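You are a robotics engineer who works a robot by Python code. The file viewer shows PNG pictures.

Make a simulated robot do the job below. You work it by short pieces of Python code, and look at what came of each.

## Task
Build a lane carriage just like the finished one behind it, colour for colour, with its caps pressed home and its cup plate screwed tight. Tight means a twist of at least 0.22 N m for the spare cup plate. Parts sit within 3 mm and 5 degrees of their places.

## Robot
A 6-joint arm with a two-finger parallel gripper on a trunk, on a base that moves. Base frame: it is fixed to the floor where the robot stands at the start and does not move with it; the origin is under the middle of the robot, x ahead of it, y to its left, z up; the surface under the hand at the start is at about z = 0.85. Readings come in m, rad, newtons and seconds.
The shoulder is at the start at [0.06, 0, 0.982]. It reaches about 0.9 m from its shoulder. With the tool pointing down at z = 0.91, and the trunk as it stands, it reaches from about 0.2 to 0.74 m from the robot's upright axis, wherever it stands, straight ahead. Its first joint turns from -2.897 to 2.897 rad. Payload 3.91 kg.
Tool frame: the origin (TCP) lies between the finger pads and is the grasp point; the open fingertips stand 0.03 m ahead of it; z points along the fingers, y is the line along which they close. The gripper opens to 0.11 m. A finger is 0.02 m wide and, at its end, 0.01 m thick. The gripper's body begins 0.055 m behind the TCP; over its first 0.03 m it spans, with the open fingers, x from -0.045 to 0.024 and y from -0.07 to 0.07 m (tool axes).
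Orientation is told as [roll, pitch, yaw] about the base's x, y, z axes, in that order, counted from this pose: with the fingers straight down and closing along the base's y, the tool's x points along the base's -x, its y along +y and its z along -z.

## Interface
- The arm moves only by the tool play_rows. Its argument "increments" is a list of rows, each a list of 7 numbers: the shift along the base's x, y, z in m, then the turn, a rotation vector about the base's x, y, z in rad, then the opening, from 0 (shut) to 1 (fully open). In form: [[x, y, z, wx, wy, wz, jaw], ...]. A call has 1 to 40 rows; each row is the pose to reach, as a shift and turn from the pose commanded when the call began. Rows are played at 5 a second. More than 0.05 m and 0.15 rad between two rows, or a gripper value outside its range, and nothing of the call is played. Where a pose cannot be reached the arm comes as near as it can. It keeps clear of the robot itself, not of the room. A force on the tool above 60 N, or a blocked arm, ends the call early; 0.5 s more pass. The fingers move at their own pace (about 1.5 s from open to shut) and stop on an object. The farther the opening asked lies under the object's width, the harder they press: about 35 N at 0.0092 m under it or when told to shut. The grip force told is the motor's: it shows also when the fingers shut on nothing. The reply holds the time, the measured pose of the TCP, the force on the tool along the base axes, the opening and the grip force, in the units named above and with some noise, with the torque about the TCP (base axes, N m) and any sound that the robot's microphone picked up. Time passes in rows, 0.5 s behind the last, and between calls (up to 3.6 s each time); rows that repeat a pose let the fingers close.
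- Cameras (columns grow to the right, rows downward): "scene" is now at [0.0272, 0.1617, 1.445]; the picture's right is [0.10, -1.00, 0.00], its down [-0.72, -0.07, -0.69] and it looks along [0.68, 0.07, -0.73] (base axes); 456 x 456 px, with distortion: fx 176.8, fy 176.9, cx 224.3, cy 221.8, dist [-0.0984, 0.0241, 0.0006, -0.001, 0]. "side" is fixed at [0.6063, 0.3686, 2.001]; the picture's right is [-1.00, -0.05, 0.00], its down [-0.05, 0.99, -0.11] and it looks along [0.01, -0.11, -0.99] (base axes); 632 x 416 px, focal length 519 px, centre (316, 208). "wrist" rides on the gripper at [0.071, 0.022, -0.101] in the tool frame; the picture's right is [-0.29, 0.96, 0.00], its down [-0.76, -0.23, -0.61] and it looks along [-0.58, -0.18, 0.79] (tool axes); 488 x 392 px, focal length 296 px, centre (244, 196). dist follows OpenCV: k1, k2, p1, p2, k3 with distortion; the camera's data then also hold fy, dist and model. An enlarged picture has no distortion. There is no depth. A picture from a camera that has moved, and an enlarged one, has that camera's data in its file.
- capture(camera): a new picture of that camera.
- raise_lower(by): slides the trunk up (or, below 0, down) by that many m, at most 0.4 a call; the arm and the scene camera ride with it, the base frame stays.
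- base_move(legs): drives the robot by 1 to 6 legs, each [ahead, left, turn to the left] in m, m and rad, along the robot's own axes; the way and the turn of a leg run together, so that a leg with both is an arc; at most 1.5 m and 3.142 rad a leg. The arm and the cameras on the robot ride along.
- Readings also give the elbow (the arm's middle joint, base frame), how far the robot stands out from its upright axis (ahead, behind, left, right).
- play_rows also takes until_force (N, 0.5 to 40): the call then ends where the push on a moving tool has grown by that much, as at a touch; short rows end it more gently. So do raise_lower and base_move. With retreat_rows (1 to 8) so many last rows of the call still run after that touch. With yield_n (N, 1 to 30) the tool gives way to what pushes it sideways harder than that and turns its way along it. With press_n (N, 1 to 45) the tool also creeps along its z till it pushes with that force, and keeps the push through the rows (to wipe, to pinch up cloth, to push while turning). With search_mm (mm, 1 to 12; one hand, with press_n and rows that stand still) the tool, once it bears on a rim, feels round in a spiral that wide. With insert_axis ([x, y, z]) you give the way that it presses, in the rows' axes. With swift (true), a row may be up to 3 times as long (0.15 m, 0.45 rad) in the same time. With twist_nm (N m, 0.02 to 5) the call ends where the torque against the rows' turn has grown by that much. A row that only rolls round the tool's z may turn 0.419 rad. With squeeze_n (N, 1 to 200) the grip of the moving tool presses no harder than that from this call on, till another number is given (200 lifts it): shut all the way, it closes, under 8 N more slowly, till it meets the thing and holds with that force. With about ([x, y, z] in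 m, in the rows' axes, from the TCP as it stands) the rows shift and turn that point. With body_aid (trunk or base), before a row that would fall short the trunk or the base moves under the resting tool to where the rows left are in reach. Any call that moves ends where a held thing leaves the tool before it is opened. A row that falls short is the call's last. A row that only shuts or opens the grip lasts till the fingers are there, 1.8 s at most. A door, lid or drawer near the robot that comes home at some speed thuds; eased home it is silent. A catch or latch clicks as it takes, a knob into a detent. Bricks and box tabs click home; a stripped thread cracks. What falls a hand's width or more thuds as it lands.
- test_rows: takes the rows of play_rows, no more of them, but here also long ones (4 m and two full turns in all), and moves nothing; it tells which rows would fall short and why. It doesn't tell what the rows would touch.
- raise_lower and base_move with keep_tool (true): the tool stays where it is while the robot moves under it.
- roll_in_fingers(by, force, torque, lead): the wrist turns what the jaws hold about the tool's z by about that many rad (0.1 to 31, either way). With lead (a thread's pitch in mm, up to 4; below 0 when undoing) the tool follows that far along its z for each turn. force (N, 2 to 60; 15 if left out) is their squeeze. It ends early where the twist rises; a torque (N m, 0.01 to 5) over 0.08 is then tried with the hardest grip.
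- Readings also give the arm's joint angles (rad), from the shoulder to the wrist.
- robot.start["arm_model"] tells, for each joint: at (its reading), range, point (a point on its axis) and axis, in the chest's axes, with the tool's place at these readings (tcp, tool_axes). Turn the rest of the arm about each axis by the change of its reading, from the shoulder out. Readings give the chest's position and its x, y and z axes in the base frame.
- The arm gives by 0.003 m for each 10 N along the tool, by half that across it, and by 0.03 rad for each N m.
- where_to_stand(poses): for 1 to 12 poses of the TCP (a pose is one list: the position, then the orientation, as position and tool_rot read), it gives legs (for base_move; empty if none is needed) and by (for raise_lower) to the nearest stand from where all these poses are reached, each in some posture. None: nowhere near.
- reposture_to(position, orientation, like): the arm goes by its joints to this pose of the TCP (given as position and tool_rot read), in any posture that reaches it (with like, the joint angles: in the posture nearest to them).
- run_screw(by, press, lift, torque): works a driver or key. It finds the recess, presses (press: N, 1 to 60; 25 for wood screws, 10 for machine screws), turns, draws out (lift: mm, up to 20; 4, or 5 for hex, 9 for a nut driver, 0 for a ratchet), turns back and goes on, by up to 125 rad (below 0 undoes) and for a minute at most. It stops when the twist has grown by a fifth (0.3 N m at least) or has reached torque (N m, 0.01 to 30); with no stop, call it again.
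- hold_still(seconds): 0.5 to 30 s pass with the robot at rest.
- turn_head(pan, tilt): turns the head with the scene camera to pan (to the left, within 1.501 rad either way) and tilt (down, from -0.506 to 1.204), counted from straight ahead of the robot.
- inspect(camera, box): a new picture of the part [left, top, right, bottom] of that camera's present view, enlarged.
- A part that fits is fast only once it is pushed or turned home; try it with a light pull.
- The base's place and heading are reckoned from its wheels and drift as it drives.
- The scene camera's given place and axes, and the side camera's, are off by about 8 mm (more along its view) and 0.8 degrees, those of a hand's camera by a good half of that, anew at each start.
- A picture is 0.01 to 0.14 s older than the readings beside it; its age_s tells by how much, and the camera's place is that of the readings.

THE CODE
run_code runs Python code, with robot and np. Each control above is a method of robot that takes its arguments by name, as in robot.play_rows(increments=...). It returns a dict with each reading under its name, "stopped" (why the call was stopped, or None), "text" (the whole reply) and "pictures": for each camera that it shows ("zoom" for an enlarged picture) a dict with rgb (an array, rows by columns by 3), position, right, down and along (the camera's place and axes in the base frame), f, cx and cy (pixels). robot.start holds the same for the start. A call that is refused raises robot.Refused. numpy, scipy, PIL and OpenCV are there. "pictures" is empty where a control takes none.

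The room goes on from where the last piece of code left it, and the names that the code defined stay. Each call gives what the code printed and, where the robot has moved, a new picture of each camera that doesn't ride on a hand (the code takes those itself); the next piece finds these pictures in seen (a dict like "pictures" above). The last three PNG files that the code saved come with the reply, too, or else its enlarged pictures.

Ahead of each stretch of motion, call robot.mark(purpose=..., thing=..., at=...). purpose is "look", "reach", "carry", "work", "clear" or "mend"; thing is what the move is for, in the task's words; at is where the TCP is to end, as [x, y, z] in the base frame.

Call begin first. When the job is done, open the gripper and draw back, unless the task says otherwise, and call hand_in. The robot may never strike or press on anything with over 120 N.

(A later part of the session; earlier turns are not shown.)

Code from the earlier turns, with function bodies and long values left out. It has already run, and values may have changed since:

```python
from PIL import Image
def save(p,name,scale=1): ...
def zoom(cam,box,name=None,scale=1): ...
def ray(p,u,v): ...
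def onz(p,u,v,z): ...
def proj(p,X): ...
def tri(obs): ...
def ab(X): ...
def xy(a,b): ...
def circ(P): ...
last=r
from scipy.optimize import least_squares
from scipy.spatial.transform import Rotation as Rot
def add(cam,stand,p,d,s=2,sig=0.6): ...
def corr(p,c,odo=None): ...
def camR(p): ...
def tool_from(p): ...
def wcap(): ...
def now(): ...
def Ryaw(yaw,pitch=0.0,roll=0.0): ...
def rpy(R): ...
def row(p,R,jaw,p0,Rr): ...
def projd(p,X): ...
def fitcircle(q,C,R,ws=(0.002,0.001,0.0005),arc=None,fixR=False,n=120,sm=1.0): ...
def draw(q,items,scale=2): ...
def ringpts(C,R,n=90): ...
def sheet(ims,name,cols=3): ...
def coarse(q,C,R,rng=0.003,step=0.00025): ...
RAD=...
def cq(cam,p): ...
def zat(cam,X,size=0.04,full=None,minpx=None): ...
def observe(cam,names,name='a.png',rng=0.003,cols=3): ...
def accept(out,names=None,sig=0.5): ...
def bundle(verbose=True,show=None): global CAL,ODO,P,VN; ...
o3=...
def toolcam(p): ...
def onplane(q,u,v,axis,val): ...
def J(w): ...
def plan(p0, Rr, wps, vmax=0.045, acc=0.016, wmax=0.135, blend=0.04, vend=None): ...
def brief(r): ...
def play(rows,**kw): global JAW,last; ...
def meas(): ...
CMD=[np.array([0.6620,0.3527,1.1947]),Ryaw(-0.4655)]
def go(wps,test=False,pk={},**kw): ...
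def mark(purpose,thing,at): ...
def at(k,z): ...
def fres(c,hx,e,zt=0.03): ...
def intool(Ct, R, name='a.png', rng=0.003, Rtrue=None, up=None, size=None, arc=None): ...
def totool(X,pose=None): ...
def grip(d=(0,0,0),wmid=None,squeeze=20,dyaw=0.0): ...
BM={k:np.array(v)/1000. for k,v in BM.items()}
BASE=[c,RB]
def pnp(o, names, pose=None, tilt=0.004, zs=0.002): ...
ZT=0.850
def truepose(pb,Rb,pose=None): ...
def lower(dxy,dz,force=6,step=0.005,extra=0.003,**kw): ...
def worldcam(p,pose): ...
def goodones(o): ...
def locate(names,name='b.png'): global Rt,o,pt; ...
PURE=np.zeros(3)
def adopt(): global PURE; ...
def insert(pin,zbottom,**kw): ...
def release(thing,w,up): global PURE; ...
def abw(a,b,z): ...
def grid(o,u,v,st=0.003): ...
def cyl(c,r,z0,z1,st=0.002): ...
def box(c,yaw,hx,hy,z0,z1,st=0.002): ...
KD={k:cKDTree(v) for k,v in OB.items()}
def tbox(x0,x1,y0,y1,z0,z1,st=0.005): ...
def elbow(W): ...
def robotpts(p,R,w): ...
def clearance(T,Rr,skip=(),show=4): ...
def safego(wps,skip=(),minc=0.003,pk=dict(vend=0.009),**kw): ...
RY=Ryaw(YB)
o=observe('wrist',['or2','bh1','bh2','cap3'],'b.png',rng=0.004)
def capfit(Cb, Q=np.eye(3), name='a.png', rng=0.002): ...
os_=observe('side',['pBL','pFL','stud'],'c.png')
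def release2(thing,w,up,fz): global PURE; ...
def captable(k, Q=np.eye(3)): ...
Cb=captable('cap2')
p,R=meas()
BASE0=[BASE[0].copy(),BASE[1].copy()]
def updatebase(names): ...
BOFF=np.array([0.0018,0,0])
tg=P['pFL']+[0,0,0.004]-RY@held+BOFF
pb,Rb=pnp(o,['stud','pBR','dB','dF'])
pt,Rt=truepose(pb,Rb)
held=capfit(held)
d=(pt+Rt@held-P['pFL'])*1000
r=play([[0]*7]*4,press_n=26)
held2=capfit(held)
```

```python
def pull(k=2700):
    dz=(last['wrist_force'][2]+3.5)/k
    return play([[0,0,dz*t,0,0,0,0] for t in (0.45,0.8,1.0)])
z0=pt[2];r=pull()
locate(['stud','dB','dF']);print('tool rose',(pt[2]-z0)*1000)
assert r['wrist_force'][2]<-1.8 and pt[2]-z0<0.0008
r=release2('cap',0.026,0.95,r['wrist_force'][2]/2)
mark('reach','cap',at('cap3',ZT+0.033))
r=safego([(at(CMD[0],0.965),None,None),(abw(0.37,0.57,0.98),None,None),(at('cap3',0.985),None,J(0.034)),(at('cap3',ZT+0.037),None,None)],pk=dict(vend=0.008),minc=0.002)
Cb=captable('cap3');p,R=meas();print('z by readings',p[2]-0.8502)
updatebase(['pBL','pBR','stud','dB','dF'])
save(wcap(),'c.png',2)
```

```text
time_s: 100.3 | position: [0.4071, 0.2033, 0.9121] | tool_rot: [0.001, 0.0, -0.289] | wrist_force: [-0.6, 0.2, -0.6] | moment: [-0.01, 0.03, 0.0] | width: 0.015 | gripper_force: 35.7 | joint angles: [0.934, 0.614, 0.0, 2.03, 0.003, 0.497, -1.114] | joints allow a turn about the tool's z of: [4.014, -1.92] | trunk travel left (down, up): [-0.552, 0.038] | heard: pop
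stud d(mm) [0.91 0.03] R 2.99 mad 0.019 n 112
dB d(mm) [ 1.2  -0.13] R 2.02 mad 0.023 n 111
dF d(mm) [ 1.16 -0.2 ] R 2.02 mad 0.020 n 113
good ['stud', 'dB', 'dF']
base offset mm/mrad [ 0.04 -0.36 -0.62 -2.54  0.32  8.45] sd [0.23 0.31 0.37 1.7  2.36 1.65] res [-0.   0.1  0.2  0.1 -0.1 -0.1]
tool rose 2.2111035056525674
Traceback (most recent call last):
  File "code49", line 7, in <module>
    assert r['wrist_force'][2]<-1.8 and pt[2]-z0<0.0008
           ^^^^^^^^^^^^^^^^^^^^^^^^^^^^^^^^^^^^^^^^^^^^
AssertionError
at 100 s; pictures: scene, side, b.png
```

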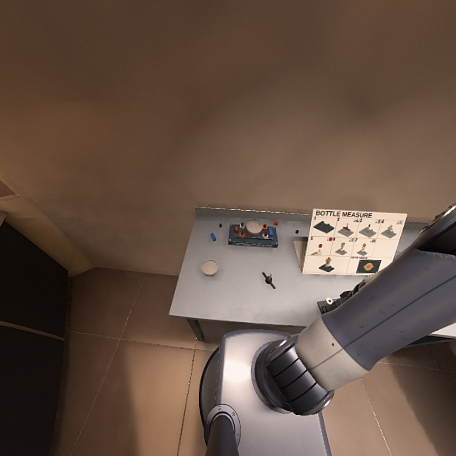

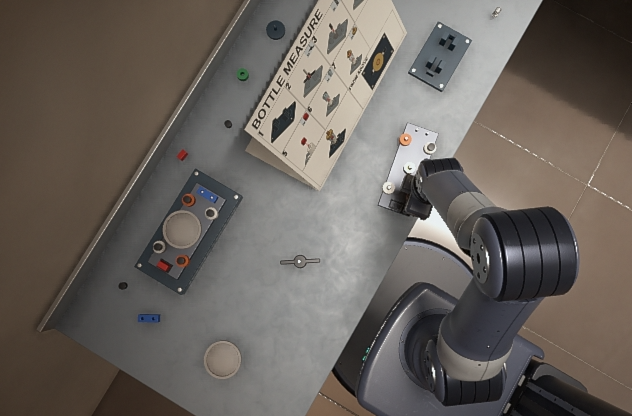

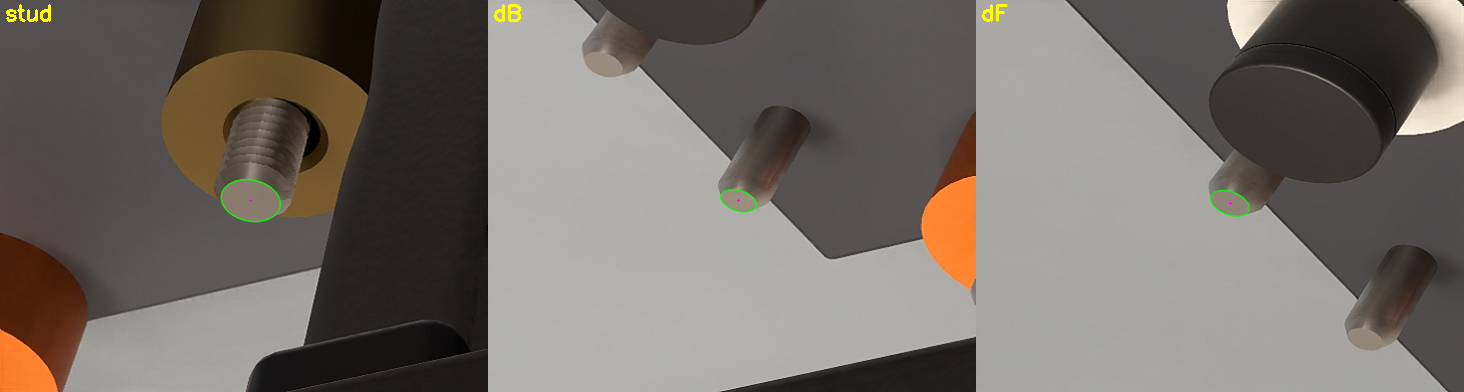

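```python
adopt();mark('mend','cap',CMD[0]+[0,0,0.011])
r=play([[0,0,0.005,0,0,0,0],[0,0,0.011,0,0,0,0]]);CMD[0]=CMD[0]+[0,0,0.011]
held=capfit(held)
locate(['stud','pBR','dB','dF']);print('part-pin',(pt+Rt@held-P['pFL'])*1000)
mark('mend','cap',at('pFL',0.876)-RY@held)
r=insert('pFL',0.876,force=7,step=0.003,extra=0.003)
locate(['stud','dB','dF'])
d=(pt+Rt@held-P['pFL'])*1000;print('part-pin',d)
assert d[2]<-7
adopt();mark('work','cap',CMD[0])
r=play([[0]*7]*5,press_n=30)
held2=capfit(held)
locate(['stud','dB','dF']);save(wcap(),'c.png',2)
print('part-pin',(pt+Rt@held2-P['pFL'])*1000)
```

```text
time_s: 101.1 | position: [0.4062, 0.2027, 0.9226] | tool_rot: [0.001, -0.002, -0.289] | wrist_force: [0.3, -0.4, -0.3] | moment: [-0.03, 0.0, -0.02] | width: 0.015 | gripper_force: 36.0 | joint angles: [0.934, 0.581, 0.0, 2.028, 0.003, 0.534, -1.114] | joints allow a turn about the tool's z of: [4.014, -1.92] | trunk travel left (down, up): [-0.552, 0.038]
cap bottom (tool) [-0.85  0.11 32.9 ] mad 0.013 top-bottom [-0.000e+00  1.000e-02 -1.265e+01] mad 0.012 free R 7.96
stud d(mm) [-0.23 -0.24] R 2.98 mad 0.015 n 112
pBR d(mm) [ 0.13 -0.03] R 2.80 mad 0.026 n 112
dB d(mm) [ 0.41 -0.2 ] R 2.01 mad 0.014 n 111
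dF d(mm) [ 0.48 -0.32] R 2.01 mad 0.017 n 117
good ['stud', 'pBR', 'dB', 'dF']
base offset mm/mrad [ 0.47  0.25 -0.14 -3.86  0.76  7.15] sd [0.15 0.2  0.25 1.23 1.47 1.03] res [-0.1  0.1  0.1 -0.   0.1  0.1 -0.1 -0.2]
part-pin [ 0.24304857 -0.12325225  4.31036209]
time_s: 103.0 | position: [0.407, 0.2032, 0.9106] | tool_rot: [0.001, 0.0, -0.289] | wrist_force: [-0.8, 0.3, 1.2] | moment: [0.02, 0.01, 0.0] | width: 0.015 | gripper_force: 35.1 | joint angles: [0.934, 0.618, 0.0, 2.028, 0.003, 0.497, -1.114] | joints allow a turn about the tool's z of: [4.014, -1.92] | trunk travel left (down, up): [-0.552, 0.038] | stopped in row 7: the force on the tool changed by as much as was asked; the commanded pose now lies on the row's line, as far along as the tool got
stopped: stopped in row 7: the force on the tool changed by as much as was asked; the commanded pose now lies on the row's line, as far along as the tool got | went down 12.2 of 14.3 mm xy dev [ 0.4 -1.5  0. ]
stud d(mm) [ 0.56 -0.97] R 3.00 mad 0.019 n 114
dB d(mm) [ 0.9  -1.64] R 2.03 mad 0.016 n 112
dF d(mm) [ 0.76 -1.72] R 2.03 mad 0.021 n 114
good ['stud', 'dB', 'dF']
base offset mm/mrad [ 0.28  0.32  0.37 -3.89  0.44  8.26] sd [0.21 0.29 0.35 1.53 2.2  1.43] res [-0.   0.1  0.1  0.  -0.1 -0.1]
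part-pin [ 0.24391658 -0.19894485 -8.02856265]
time_s: 104.2 | position: [0.4072, 0.2044, 0.9075] | tool_rot: [0.0, -0.004, -0.288] | wrist_force: [-0.7, 2.0, 24.6] | mean force: [-0.55, 2.2, 21.03] | moment: [0.05, -0.04, 0.0] | width: 0.015 | gripper_force: 35.1 | joint angles: [0.935, 0.632, 0.0, 2.028, 0.005, 0.483, -1.115] | joints allow a turn about the tool's z of: [4.014, -1.92] | trunk travel left (down, up): [-0.552, 0.038] | heard: snap
cap bottom (tool) [-2.   -0.27 32.9 ] mad 0.014 top-bottom [ -0.43  -0.11 -12.65] mad 0.033 free R 8.08
stud d(mm) [ 0.95 -0.09] R 3.01 mad 0.017 n 112
dB d(mm) [ 1.18 -0.67] R 2.03 mad 0.022 n 112
dF d(mm) [ 1.01 -0.73] R 2.02 mad 0.016 n 113
good ['stud', 'dB', 'dF']
base offset mm/mrad [ 0.83 -0.    3.81 -1.34  1.9   9.65] sd [0.21 0.29 0.33 1.47 2.28 1.53] res [-0.   0.  -0.   0.1  0.1 -0.1]
part-pin [  1.04330589  -0.75934111 -11.77439069]
at 104 s; pictures: scene, side, a.png, b.png, c.png
```

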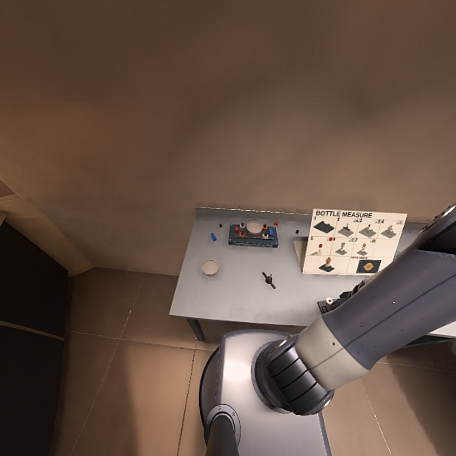

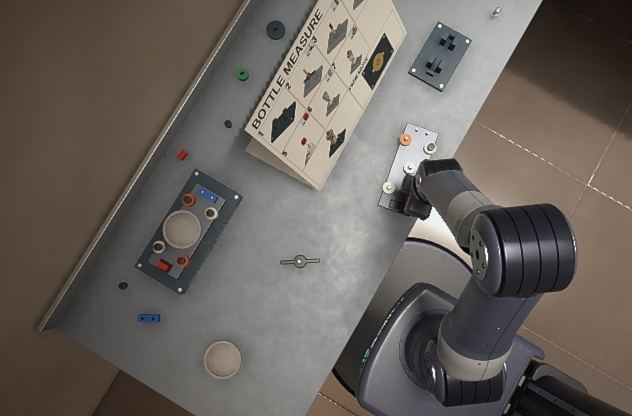

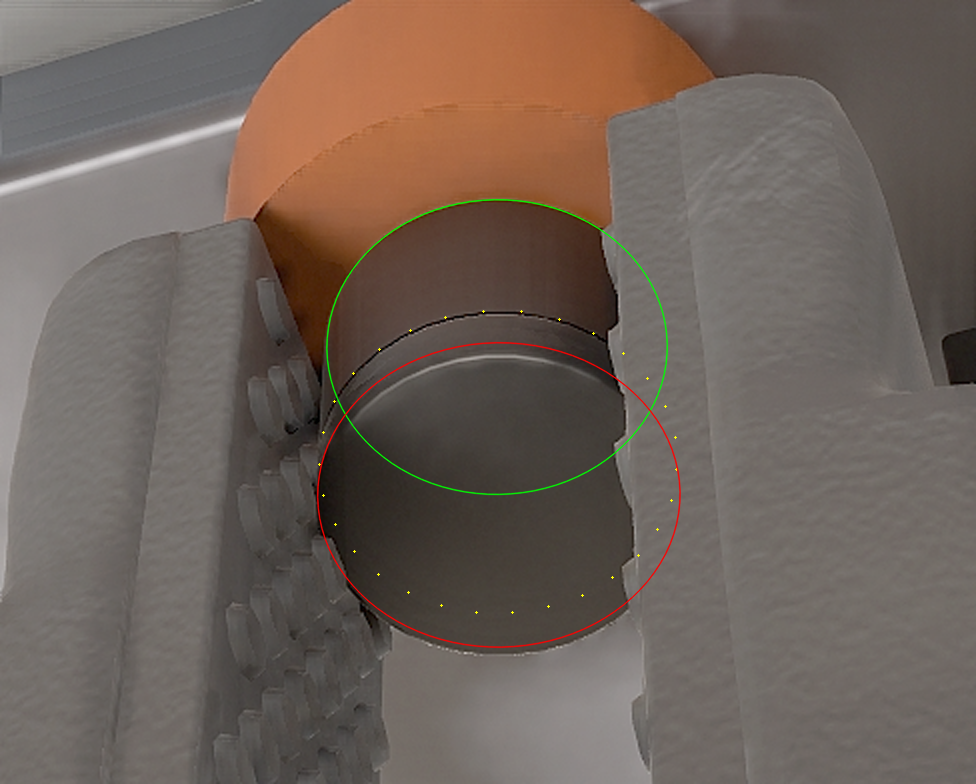

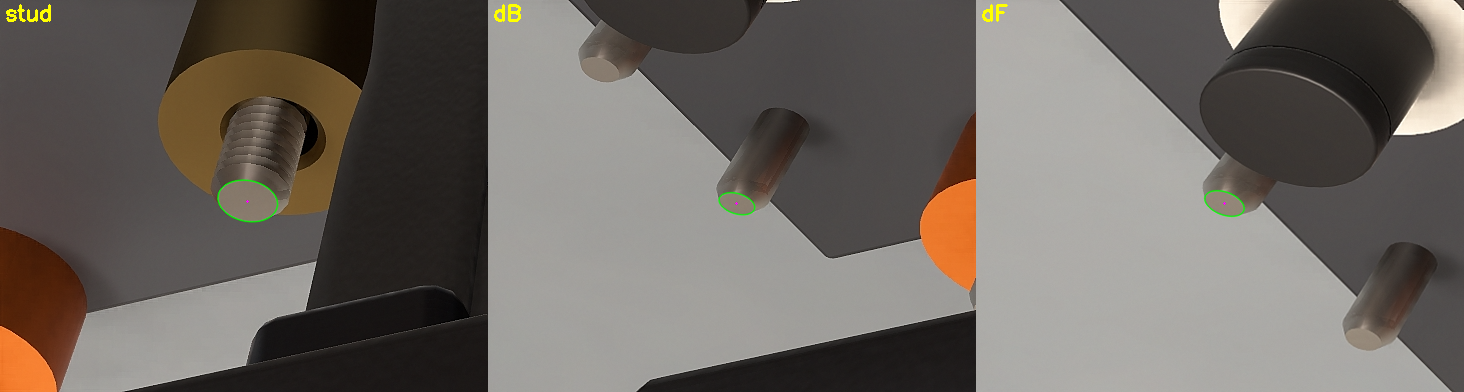

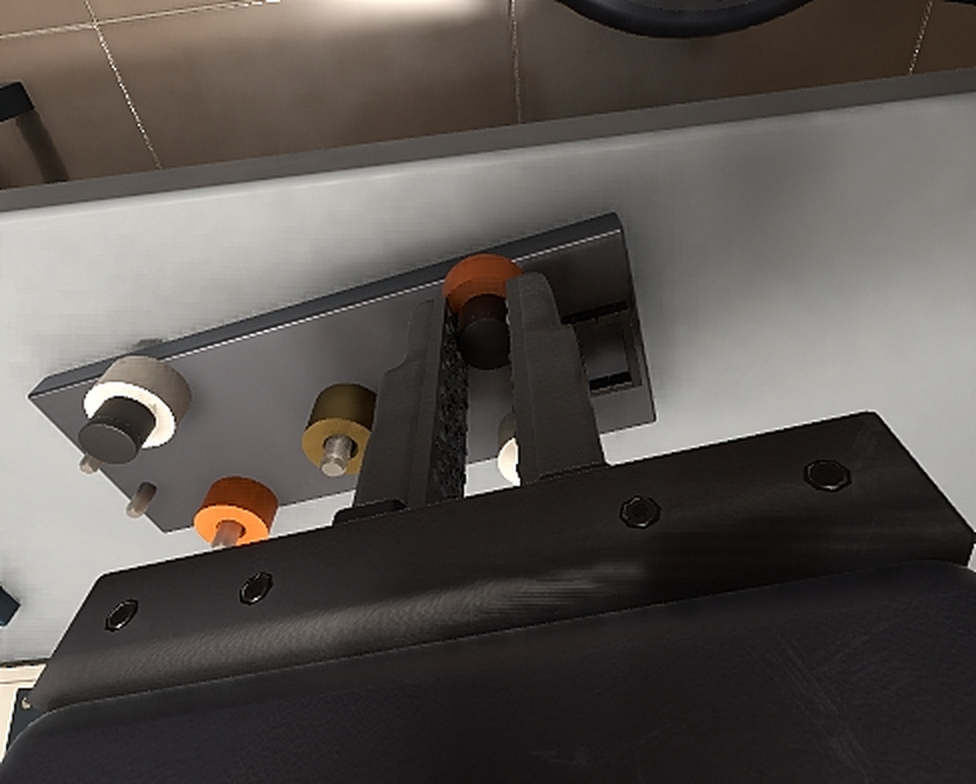

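```python
def pull(F=2.8):
    dz=(last['wrist_force'][2]-2.5)/3200
    r=play([[0,0,dz*t,0,0,0,0] for t in (0.6,1.0,1.0)])
    dz=(r['wrist_force'][2]+F)/3200
    return play([[0,0,dz*t,0,0,0,0] for t in (0.6,1.0,1.0)])
z0=pt[2];r=pull()
locate(['stud','dB','dF']);print('tool rose',(pt[2]-z0)*1000)
```

```text
time_s: 104.9 | position: [0.4072, 0.2043, 0.9076] | tool_rot: [0.002, -0.002, -0.289] | wrist_force: [-0.4, 1.0, 6.3] | moment: [-0.01, 0.0, -0.01] | width: 0.0147 | gripper_force: 34.9 | joint angles: [0.935, 0.628, 0.0, 2.03, 0.005, 0.485, -1.115] | joints allow a turn about the tool's z of: [4.014, -1.92] | trunk travel left (down, up): [-0.552, 0.038]
time_s: 105.6 | position: [0.4072, 0.2043, 0.9076] | tool_rot: [0.0, 0.0, -0.289] | wrist_force: [-0.3, 0.9, -2.6] | moment: [-0.07, 0.0, -0.03] | width: 0.0147 | gripper_force: 35.1 | joint angles: [0.934, 0.628, 0.0, 2.03, 0.002, 0.483, -1.114] | joints allow a turn about the tool's z of: [4.014, -1.92] | trunk travel left (down, up): [-0.552, 0.038]
stud d(mm) [ 1.   -0.07] R 3.01 mad 0.019 n 113
dB d(mm) [ 1.21 -0.63] R 2.03 mad 0.021 n 113
dF d(mm) [ 1.05 -0.69] R 2.03 mad 0.019 n 112
good ['stud', 'dB', 'dF']
base offset mm/mrad [ 0.88 -0.1   3.7  -2.1   0.78  8.35] sd [0.21 0.3  0.34 1.53 2.25 1.54] res [-0.   0.   0.   0.   0.  -0.1]
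tool rose 0.17187057430967378
at 106 s; pictures: scene, side, b.png
```

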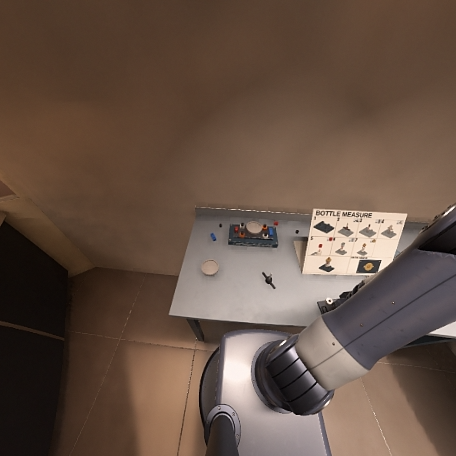

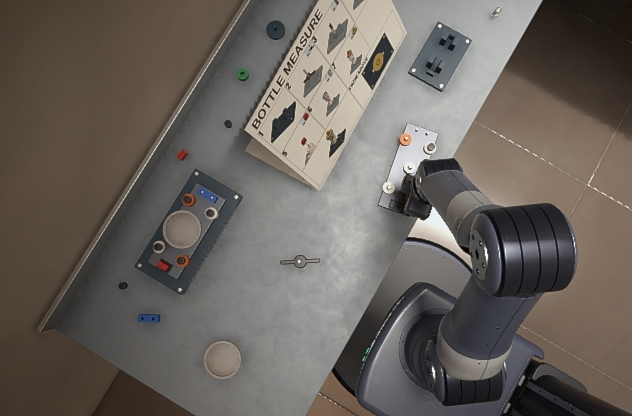

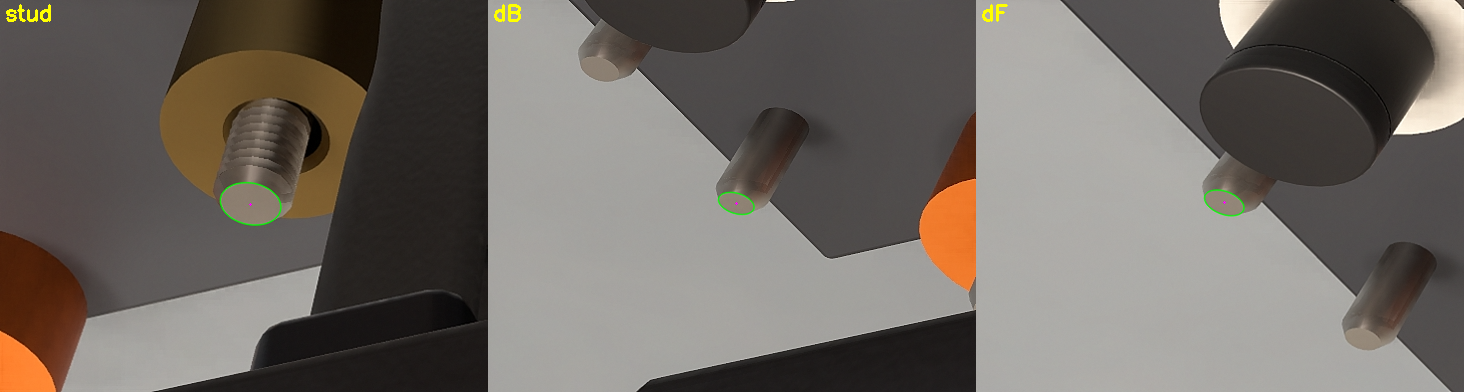

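```python
r=release2('cap',0.026,0.95,-1.5)
mark('reach','cap',at('cap3',ZT+0.033))
r=safego([(at(CMD[0],0.965),None,None),(abw(0.37,0.57,0.98),None,None),(at('cap3',0.985),None,J(0.034)),(at('cap3',ZT+0.037),None,None)],pk=dict(vend=0.008),minc=0.001)
Cb=captable('cap3');p,R=meas();print('z by readings',p[2]-0.8502)
updatebase(['pBL','pBR','stud','dB','dF'])
o=observe('wrist',['bh1','bh2','sBL','cap3'],'b.png')
save(wcap(),'c.png',2)
```

```text
time_s: 106.2 | position: [0.4069, 0.2039, 0.9082] | tool_rot: [0.0, 0.0, -0.289] | wrist_force: [0.3, 0.3, 0.6] | mean force: [-0.1, 0.36, -0.81] | moment: [0.02, -0.01, 0.01] | width: 0.0258 | gripper_force: 0.0 | joint angles: [0.934, 0.625, 0.0, 2.03, 0.0, 0.485, -1.112] | joints allow a turn about the tool's z of: [4.014, -1.92] | trunk travel left (down, up): [-0.552, 0.038]
meas-cmd [ 0.  -1.8  0.1]
max reach 0.681; [(('pFL', 'fingers'), np.float64(4.9), 0.0), (('cap3', 'fingers'), np.float64(8.1), 21.0), (('model', 'fingers'), np.float64(16.5), 20.75), (('base', 'fingers'), np.float64(25.4), 0.0)]
time_s: 111.7 | position: [1.0282, 0.4375, 0.8888] | tool_rot: [0.0, 0.002, -0.282] | wrist_force: [-0.2, 0.3, 0.3] | moment: [0.03, -0.03, 0.04] | width: 0.0345 | gripper_force: 0.1 | joint angles: [-0.346, 1.429, 0.0, 0.346, 0.0, 1.368, 0.161] | joints allow a turn about the tool's z of: [2.793, -3.142] | trunk travel left (down, up): [-0.552, 0.038]
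cmd [1.0284 0.4405 0.887 ] [ 0.     0.    -0.284] cam-cmd [-0.3 -0.9  2.8] [2.1 3.4 3.4] read-cmd [-0.2 -3.   1.8]
cap bottom (tool) [ 0.74  2.05 36.8 ] mad 0.023 top-bottom [  0.49   0.04 -12.65] mad 0.046 free R 7.87
z by readings 0.03910220227131045
pBL d(mm) [-0.03 -0.05] R 2.84 mad 0.036 n 120
pBR d(mm) [ 0.29 -0.3 ] R 2.85 mad 0.017 n 120
stud d(mm) [ 0.11 -0.2 ] R 2.98 mad 0.025 n 120
dB d(mm) [ 0.42 -0.36] R 2.00 mad 0.014 n 120
dF d(mm) [ 0.38 -0.46] R 2.00 mad 0.020 n 120
plate moved (mm, mm, mrad) [ 0.26 -0.21  0.26] res 0.04
bh1 not in view
bh2 not in view
sBL d(mm) [0.65 0.47] R 4.10 mad 0.063 n 120
cap3 d(mm) [0.8  0.37] R 7.93 mad 0.070 n 120
at 112 s; pictures: scene, side, d.png, b.png, c.png
```

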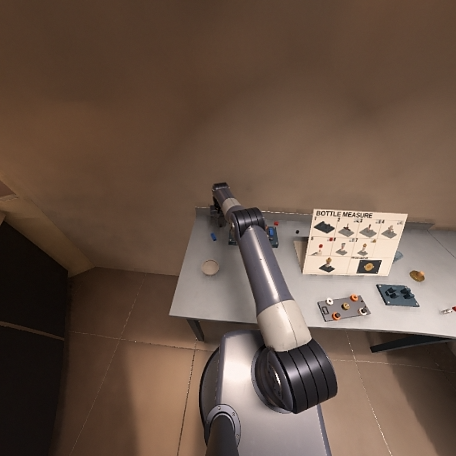

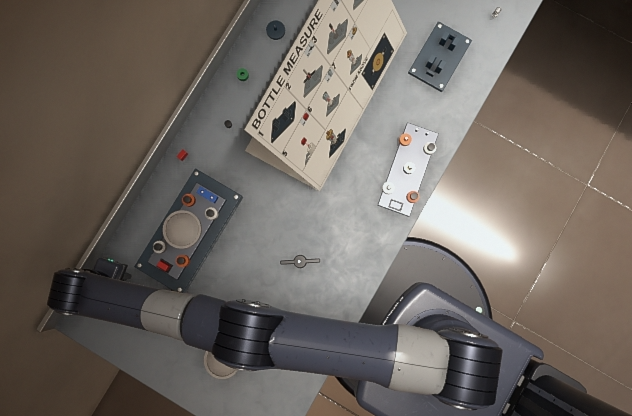

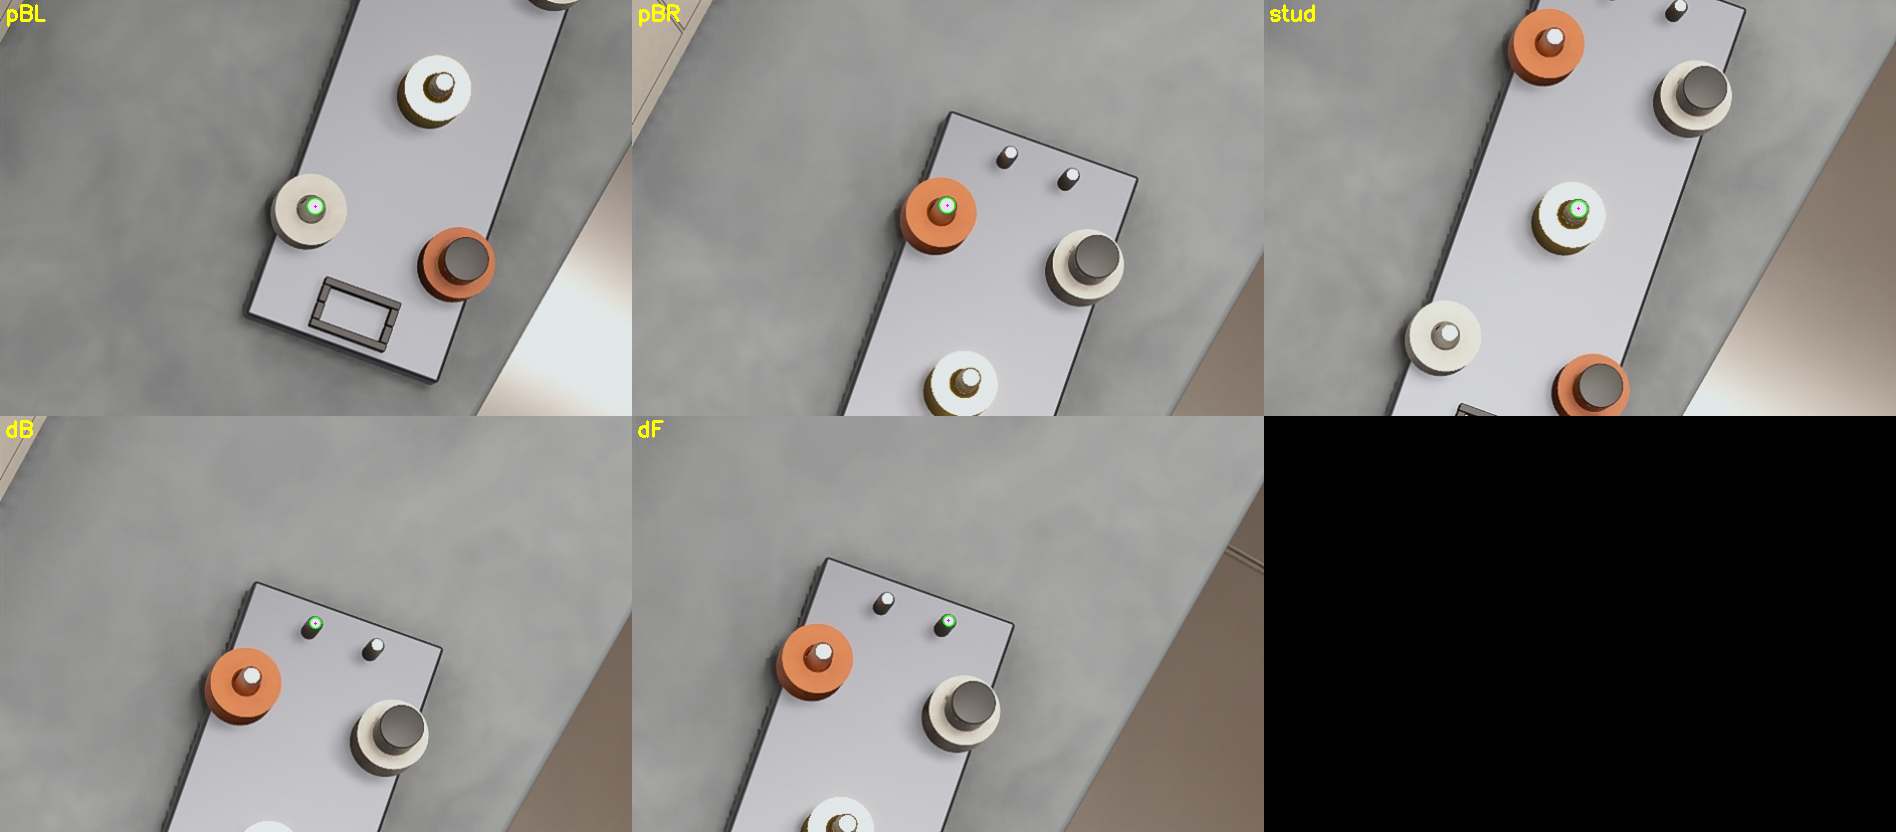

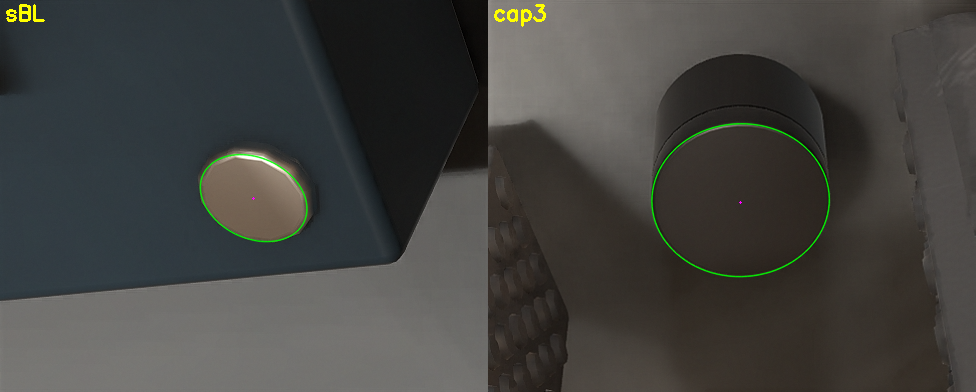

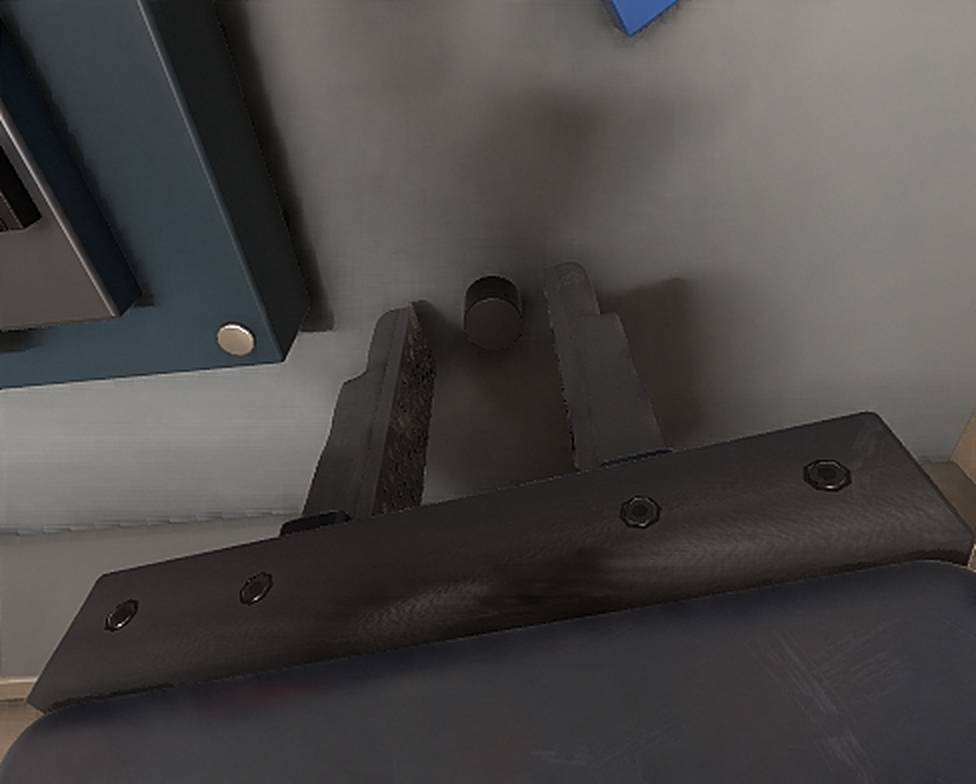

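```python
def capfit2(Cb,Q=np.eye(3),name='a.png',rng=0.002,zs=0.001):
    # as capfit, with the distance fitted from the cap's outline
    full=wcap();q=toolcam(full);mid=np.array(Cb)-Q[:,2]*0.006;u,v=proj(q,mid);h=33
    p=zoom('wrist',[int(u-h),int(v-h),int(u+h),int(v+h)]);q=toolcam(p)
    q.update(position=Q.T@q['position'],right=Q.T@q['right'],down=Q.T@q['down'],along=Q.T@q['along']);C=Q.T@np.array(Cb);z0=C[2]
    a0=np.arctan2(*(q['position']-C)[[1,0]]);O=q['position']
    Ct=coarse(q,C-[0,0,.0128],.0079,rng,0.0002);C=Ct+[0,0,.0128]
    for it in range(2):
        fb=fitcircle(q,C,.008,ws=(0.0008,0.0004),arc=[(a0-1.25,a0+1.0)],fixR=True)
        ft=fitcircle(q,C-[0,0,.01265],.008,ws=(0.0008,0.0004),arc=[(a0+np.pi-1.0,a0+np.pi+1.2)],fixR=True)
        def res(x):
            out=[]
            for ff,hh in ((fb,0),(ft,.01265)):
                E=O+(ff['E']-O)*(x[2]-hh-O[2])/(ff['E'][:,2:3]-O[2]);out.append((np.linalg.norm(E[:,:2]-x[:2],axis=1)-.008)/5e-5)
            return np.concatenate(out)
        s=least_squares(res,fb['C'],loss='cauchy',x_scale=1e-3);C=s.x
    zi=C[2];w=zs**2/(zs**2+0.0005**2);z=z0+(zi-z0)*w;C=O+(C-O)*(z-O[2])/(zi-O[2])
    q2=dict(q);q2['rgb']=np.uint8(255*(q['rgb']/255)**0.65)
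    Image.fromarray(draw(q2,[(ringpts(C,.008),(0,255,0),True),(ringpts(C-[0,0,.010],.008)[::3],(255,255,0),None),(ringpts(C-[0,0,.0127],.008),(255,0,0),True)],2)).save(name)
    print('cap bottom (tool)',(Q@C*1000).round(2),'z prior %.2f image %.2f'%(z0*1000,zi*1000),'mad %.3f'%(np.median(abs(s.fun))*0.05))
    return Q@C
Cb=capfit2([-0.0005,0.0017,0.0391])
r=grip(CMD[1]@(Cb-[0,0,0.0333]),0.028,squeeze=200);del KD['cap3']
assert 0.011<r['width']<0.018
p,R=meas();held=capfit2([0,0,p[2]-0.8502]);BOFF=np.array([0.0012,0.0005,0])
mark('carry','cap',at('pBL',0.876)-RY@held)
tg=P['pBL']+[0,0,0.005]-RY@held+BOFF
r=safego([(at(CMD[0],0.985),None,None),(abw(0.37,0.57,0.985),None,None),(at(tg,0.96),RY,None),(tg,None,None)],skip=['pBL'],pk=dict(vend=0.008))
held=capfit2(held,zs=0.0005)
locate(['stud','pBR','dB']);save(wcap(),'c.png',2)
print('part-pin',(pt+Rt@held-P['pBL'])*1000)
```

```text
cap bottom (tool) [-0.58  1.67 39.58] z prior 39.10 image 39.70 mad 0.014
time_s: 112.6 | position: [1.0293, 0.4387, 0.8819] | tool_rot: [-0.002, 0.004, -0.282] | wrist_force: [-0.2, -0.6, -0.4] | moment: [0.01, 0.06, 0.01] | width: 0.0149 | gripper_force: 35.0 | joint angles: [-0.347, 1.45, 0.0, 0.323, 0.0, 1.372, 0.164] | joints allow a turn about the tool's z of: [2.793, -3.142] | trunk travel left (down, up): [-0.552, 0.038]
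cap bottom (tool) [ 0.82  0.04 31.65] z prior 31.36 image 31.73 mad 0.013
max reach 0.682; [(('model', 'fingers'), np.float64(27.1), 0.0), (('base', 'fingers'), np.float64(30.7), 20.0), (('wall', 'body'), np.float64(34.1), 0.25), (('plunger', 'fingers'), np.float64(36.8), 11.5)]
time_s: 118.0 | position: [0.465, 0.1869, 0.9231] | tool_rot: [0.0, 0.004, -0.282] | wrist_force: [-0.2, -0.1, 0.8] | moment: [-0.02, 0.0, -0.01] | width: 0.0148 | gripper_force: 35.4 | joint angles: [0.778, 0.623, 0.0, 1.93, -0.005, 0.59, -0.958] | joints allow a turn about the tool's z of: [3.84, -1.92] | trunk travel left (down, up): [-0.552, 0.038]
cmd [0.4636 0.1892 0.9227] [ 0.     0.    -0.284] cam-cmd [ 0.4 -0.8  1.3] [0.6 4.  3.2] read-cmd [ 1.4 -2.3  0.4]
cap bottom (tool) [ 0.82  0.07 31.49] z prior 31.65 image 31.34 mad 0.011
stud d(mm) [ 0.82 -0.59] R 2.99 mad 0.016 n 120
pBR d(mm) [ 1.01 -0.83] R 2.82 mad 0.016 n 114
dB d(mm) [ 1.01 -0.96] R 2.03 mad 0.023 n 116
good ['stud', 'pBR', 'dB']
base offset mm/mrad [ 0.35  0.61 -1.06 -1.57 -3.82 -0.79] sd [0.08 0.28 0.42 2.17 2.45 0.77] res [-0.2  0.1  0.4  0.1 -0.4 -0.2]
part-pin [ 0.84041466 -0.05496847  6.12729274]
at 118 s; pictures: scene, side, a.png, b.png, c.png
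```

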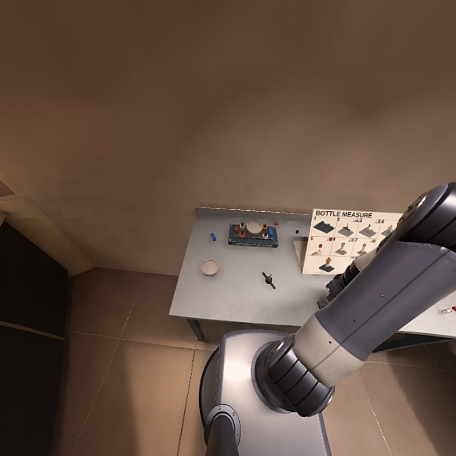

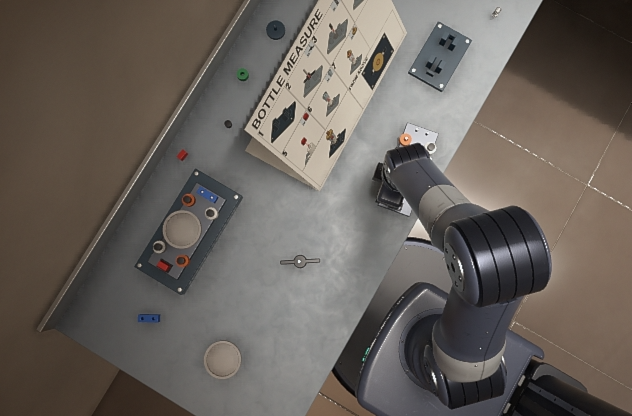

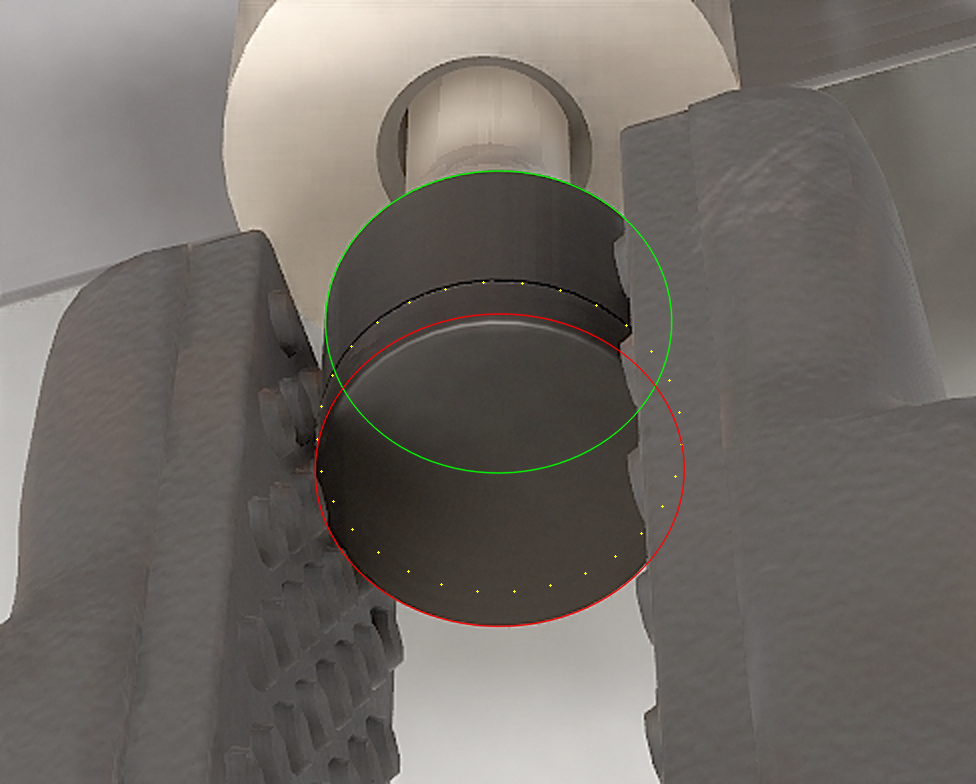

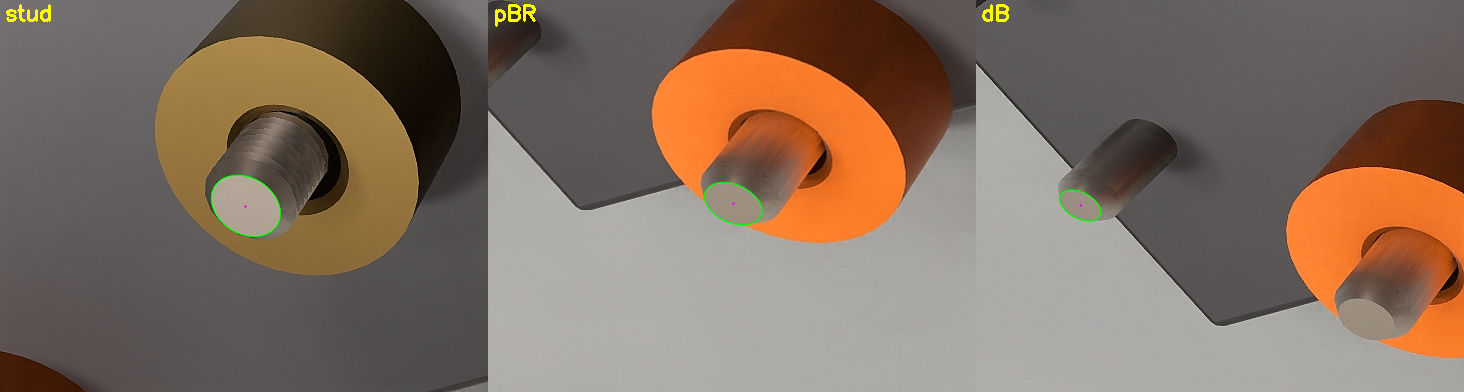

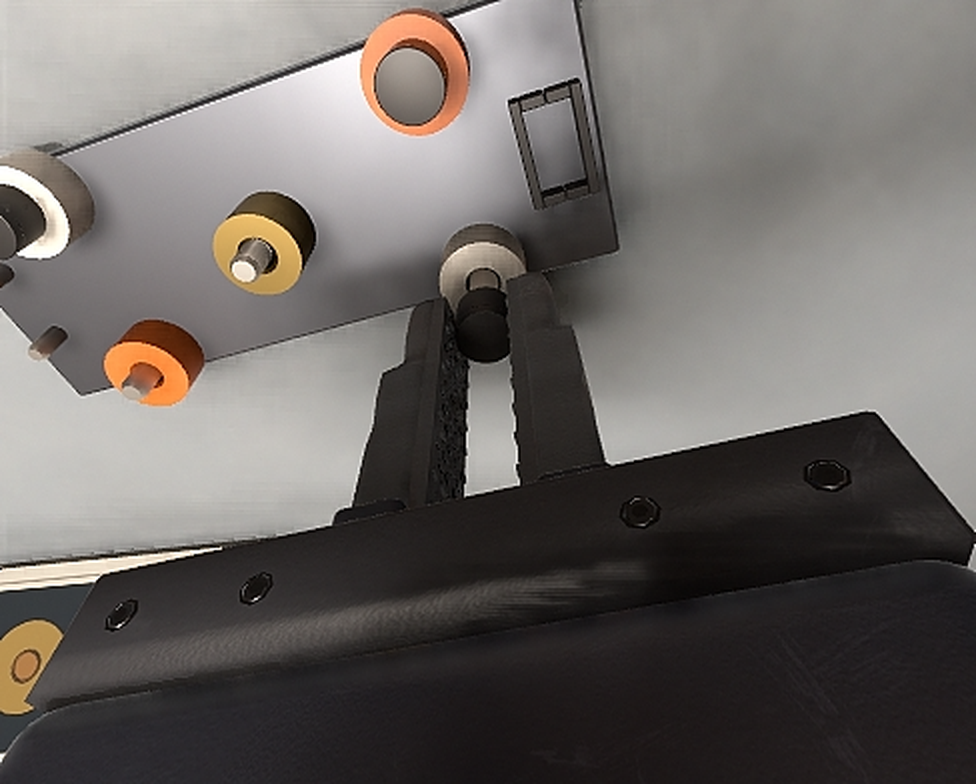

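```python
r=insert('pBL',0.876,force=7,step=0.003,extra=0.003)
locate(['stud','pBR','dB'])
d=(pt+Rt@held-P['pBL'])*1000;print('part-pin',d)
assert d[2]<-7
adopt();mark('work','cap',CMD[0])
r=play([[0]*7]*5,press_n=25)
held2=capfit2(held,zs=0.002)
locate(['stud','pBR','dB']);save(wcap(),'c.png',2)
print('part-pin',(pt+Rt@held2-P['pBL'])*1000)
assert 'snap' in r['text']
z0=pt[2];r=pull()
locate(['stud','pBR','dB']);print('tool rose',(pt[2]-z0)*1000)
```

```text
time_s: 120.4 | position: [0.4629, 0.1869, 0.909] | tool_rot: [0.0, 0.004, -0.282] | wrist_force: [0.9, 0.5, 1.8] | moment: [0.03, 0.0, 0.01] | width: 0.0148 | gripper_force: 34.8 | joint angles: [0.782, 0.663, 0.0, 1.93, -0.005, 0.548, -0.962] | joints allow a turn about the tool's z of: [3.84, -1.92] | trunk travel left (down, up): [-0.552, 0.038] | stopped in row 9: the force on the tool changed by as much as was asked; the commanded pose now lies on the row's line, as far along as the tool got
stopped: stopped in row 9: the force on the tool changed by as much as was asked; the commanded pose now lies on the row's line, as far along as the tool got | went down 14.2 of 16.2 mm xy dev [ 0.7 -1.5  0. ]
stud d(mm) [ 1.2 -1.1] R 3.00 mad 0.016 n 120
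pBR d(mm) [ 1.23 -1.45] R 2.82 mad 0.012 n 115
dB d(mm) [ 1.11 -1.52] R 2.03 mad 0.021 n 115
good ['stud', 'pBR', 'dB']
base offset mm/mrad [ 0.17  0.44  0.14 -2.46 -3.64 -0.52] sd [0.09 0.28 0.37 1.97 2.13 0.77] res [-0.2  0.1  0.4  0.  -0.3 -0.2]
part-pin [-0.22808077 -0.39547974 -8.28317287]
time_s: 121.8 | position: [0.4628, 0.1866, 0.9081] | tool_rot: [-0.002, 0.001, -0.282] | wrist_force: [1.5, 2.9, 25.1] | mean force: [2.21, 2.14, 20.28] | moment: [0.08, -0.04, -0.04] | width: 0.0149 | gripper_force: 34.8 | joint angles: [0.782, 0.67, 0.0, 1.932, -0.002, 0.539, -0.963] | joints allow a turn about the tool's z of: [3.84, -1.92] | trunk travel left (down, up): [-0.552, 0.038] | heard: snap
cap bottom (tool) [ 0.87  0.1  31.  ] z prior 31.49 image 30.96 mad 0.017
stud d(mm) [-0.21 -1.94] R 2.99 mad 0.016 n 120
pBR d(mm) [-0.04 -2.02] R 2.81 mad 0.020 n 114
dB d(mm) [-0.01 -2.13] R 2.02 mad 0.015 n 93
good ['stud', 'pBR', 'dB']
base offset mm/mrad [-0.13 -0.53  1.32  0.34 -0.95  0.61] sd [0.09 0.28 0.37 1.84 1.96 0.8 ] res [ 0.   0.   0.  -0.2 -0.   0.1]
part-pin [-0.1090467   0.14813631 -9.16169951]
time_s: 122.4 | position: [0.4628, 0.1865, 0.9081] | tool_rot: [0.0, 0.002, -0.282] | wrist_force: [2.4, 0.4, 3.3] | moment: [0.02, -0.08, -0.01] | width: 0.0148 | gripper_force: 34.8 | joint angles: [0.782, 0.667, 0.0, 1.934, -0.002, 0.541, -0.965] | joints allow a turn about the tool's z of: [3.84, -1.92] | trunk travel left (down, up): [-0.552, 0.038]
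time_s: 123.1 | position: [0.4628, 0.1866, 0.9081] | tool_rot: [-0.002, 0.002, -0.281] | wrist_force: [1.0, -2.4, -1.9] | moment: [-0.1, -0.03, -0.03] | width: 0.0148 | gripper_force: 35.0 | joint angles: [0.78, 0.665, 0.0, 1.936, -0.005, 0.538, -0.962] | joints allow a turn about the tool's z of: [3.84, -1.92] | trunk travel left (down, up): [-0.552, 0.038]
stud d(mm) [-0.2  -1.89] R 2.99 mad 0.016 n 120
pBR d(mm) [-0.03 -1.98] R 2.81 mad 0.012 n 114
dB d(mm) [ 0.01 -2.08] R 2.02 mad 0.016 n 92
good ['stud', 'pBR', 'dB']
base offset mm/mrad [-0.18 -0.5   1.31  0.32 -2.29  0.19] sd [0.08 0.25 0.33 1.67 1.78 0.72] res [-0.   0.1  0.1 -0.1 -0.1  0.1]
tool rose -0.05171717415453081
at 123 s; pictures: scene, side, a.png, c.png, b.png
```

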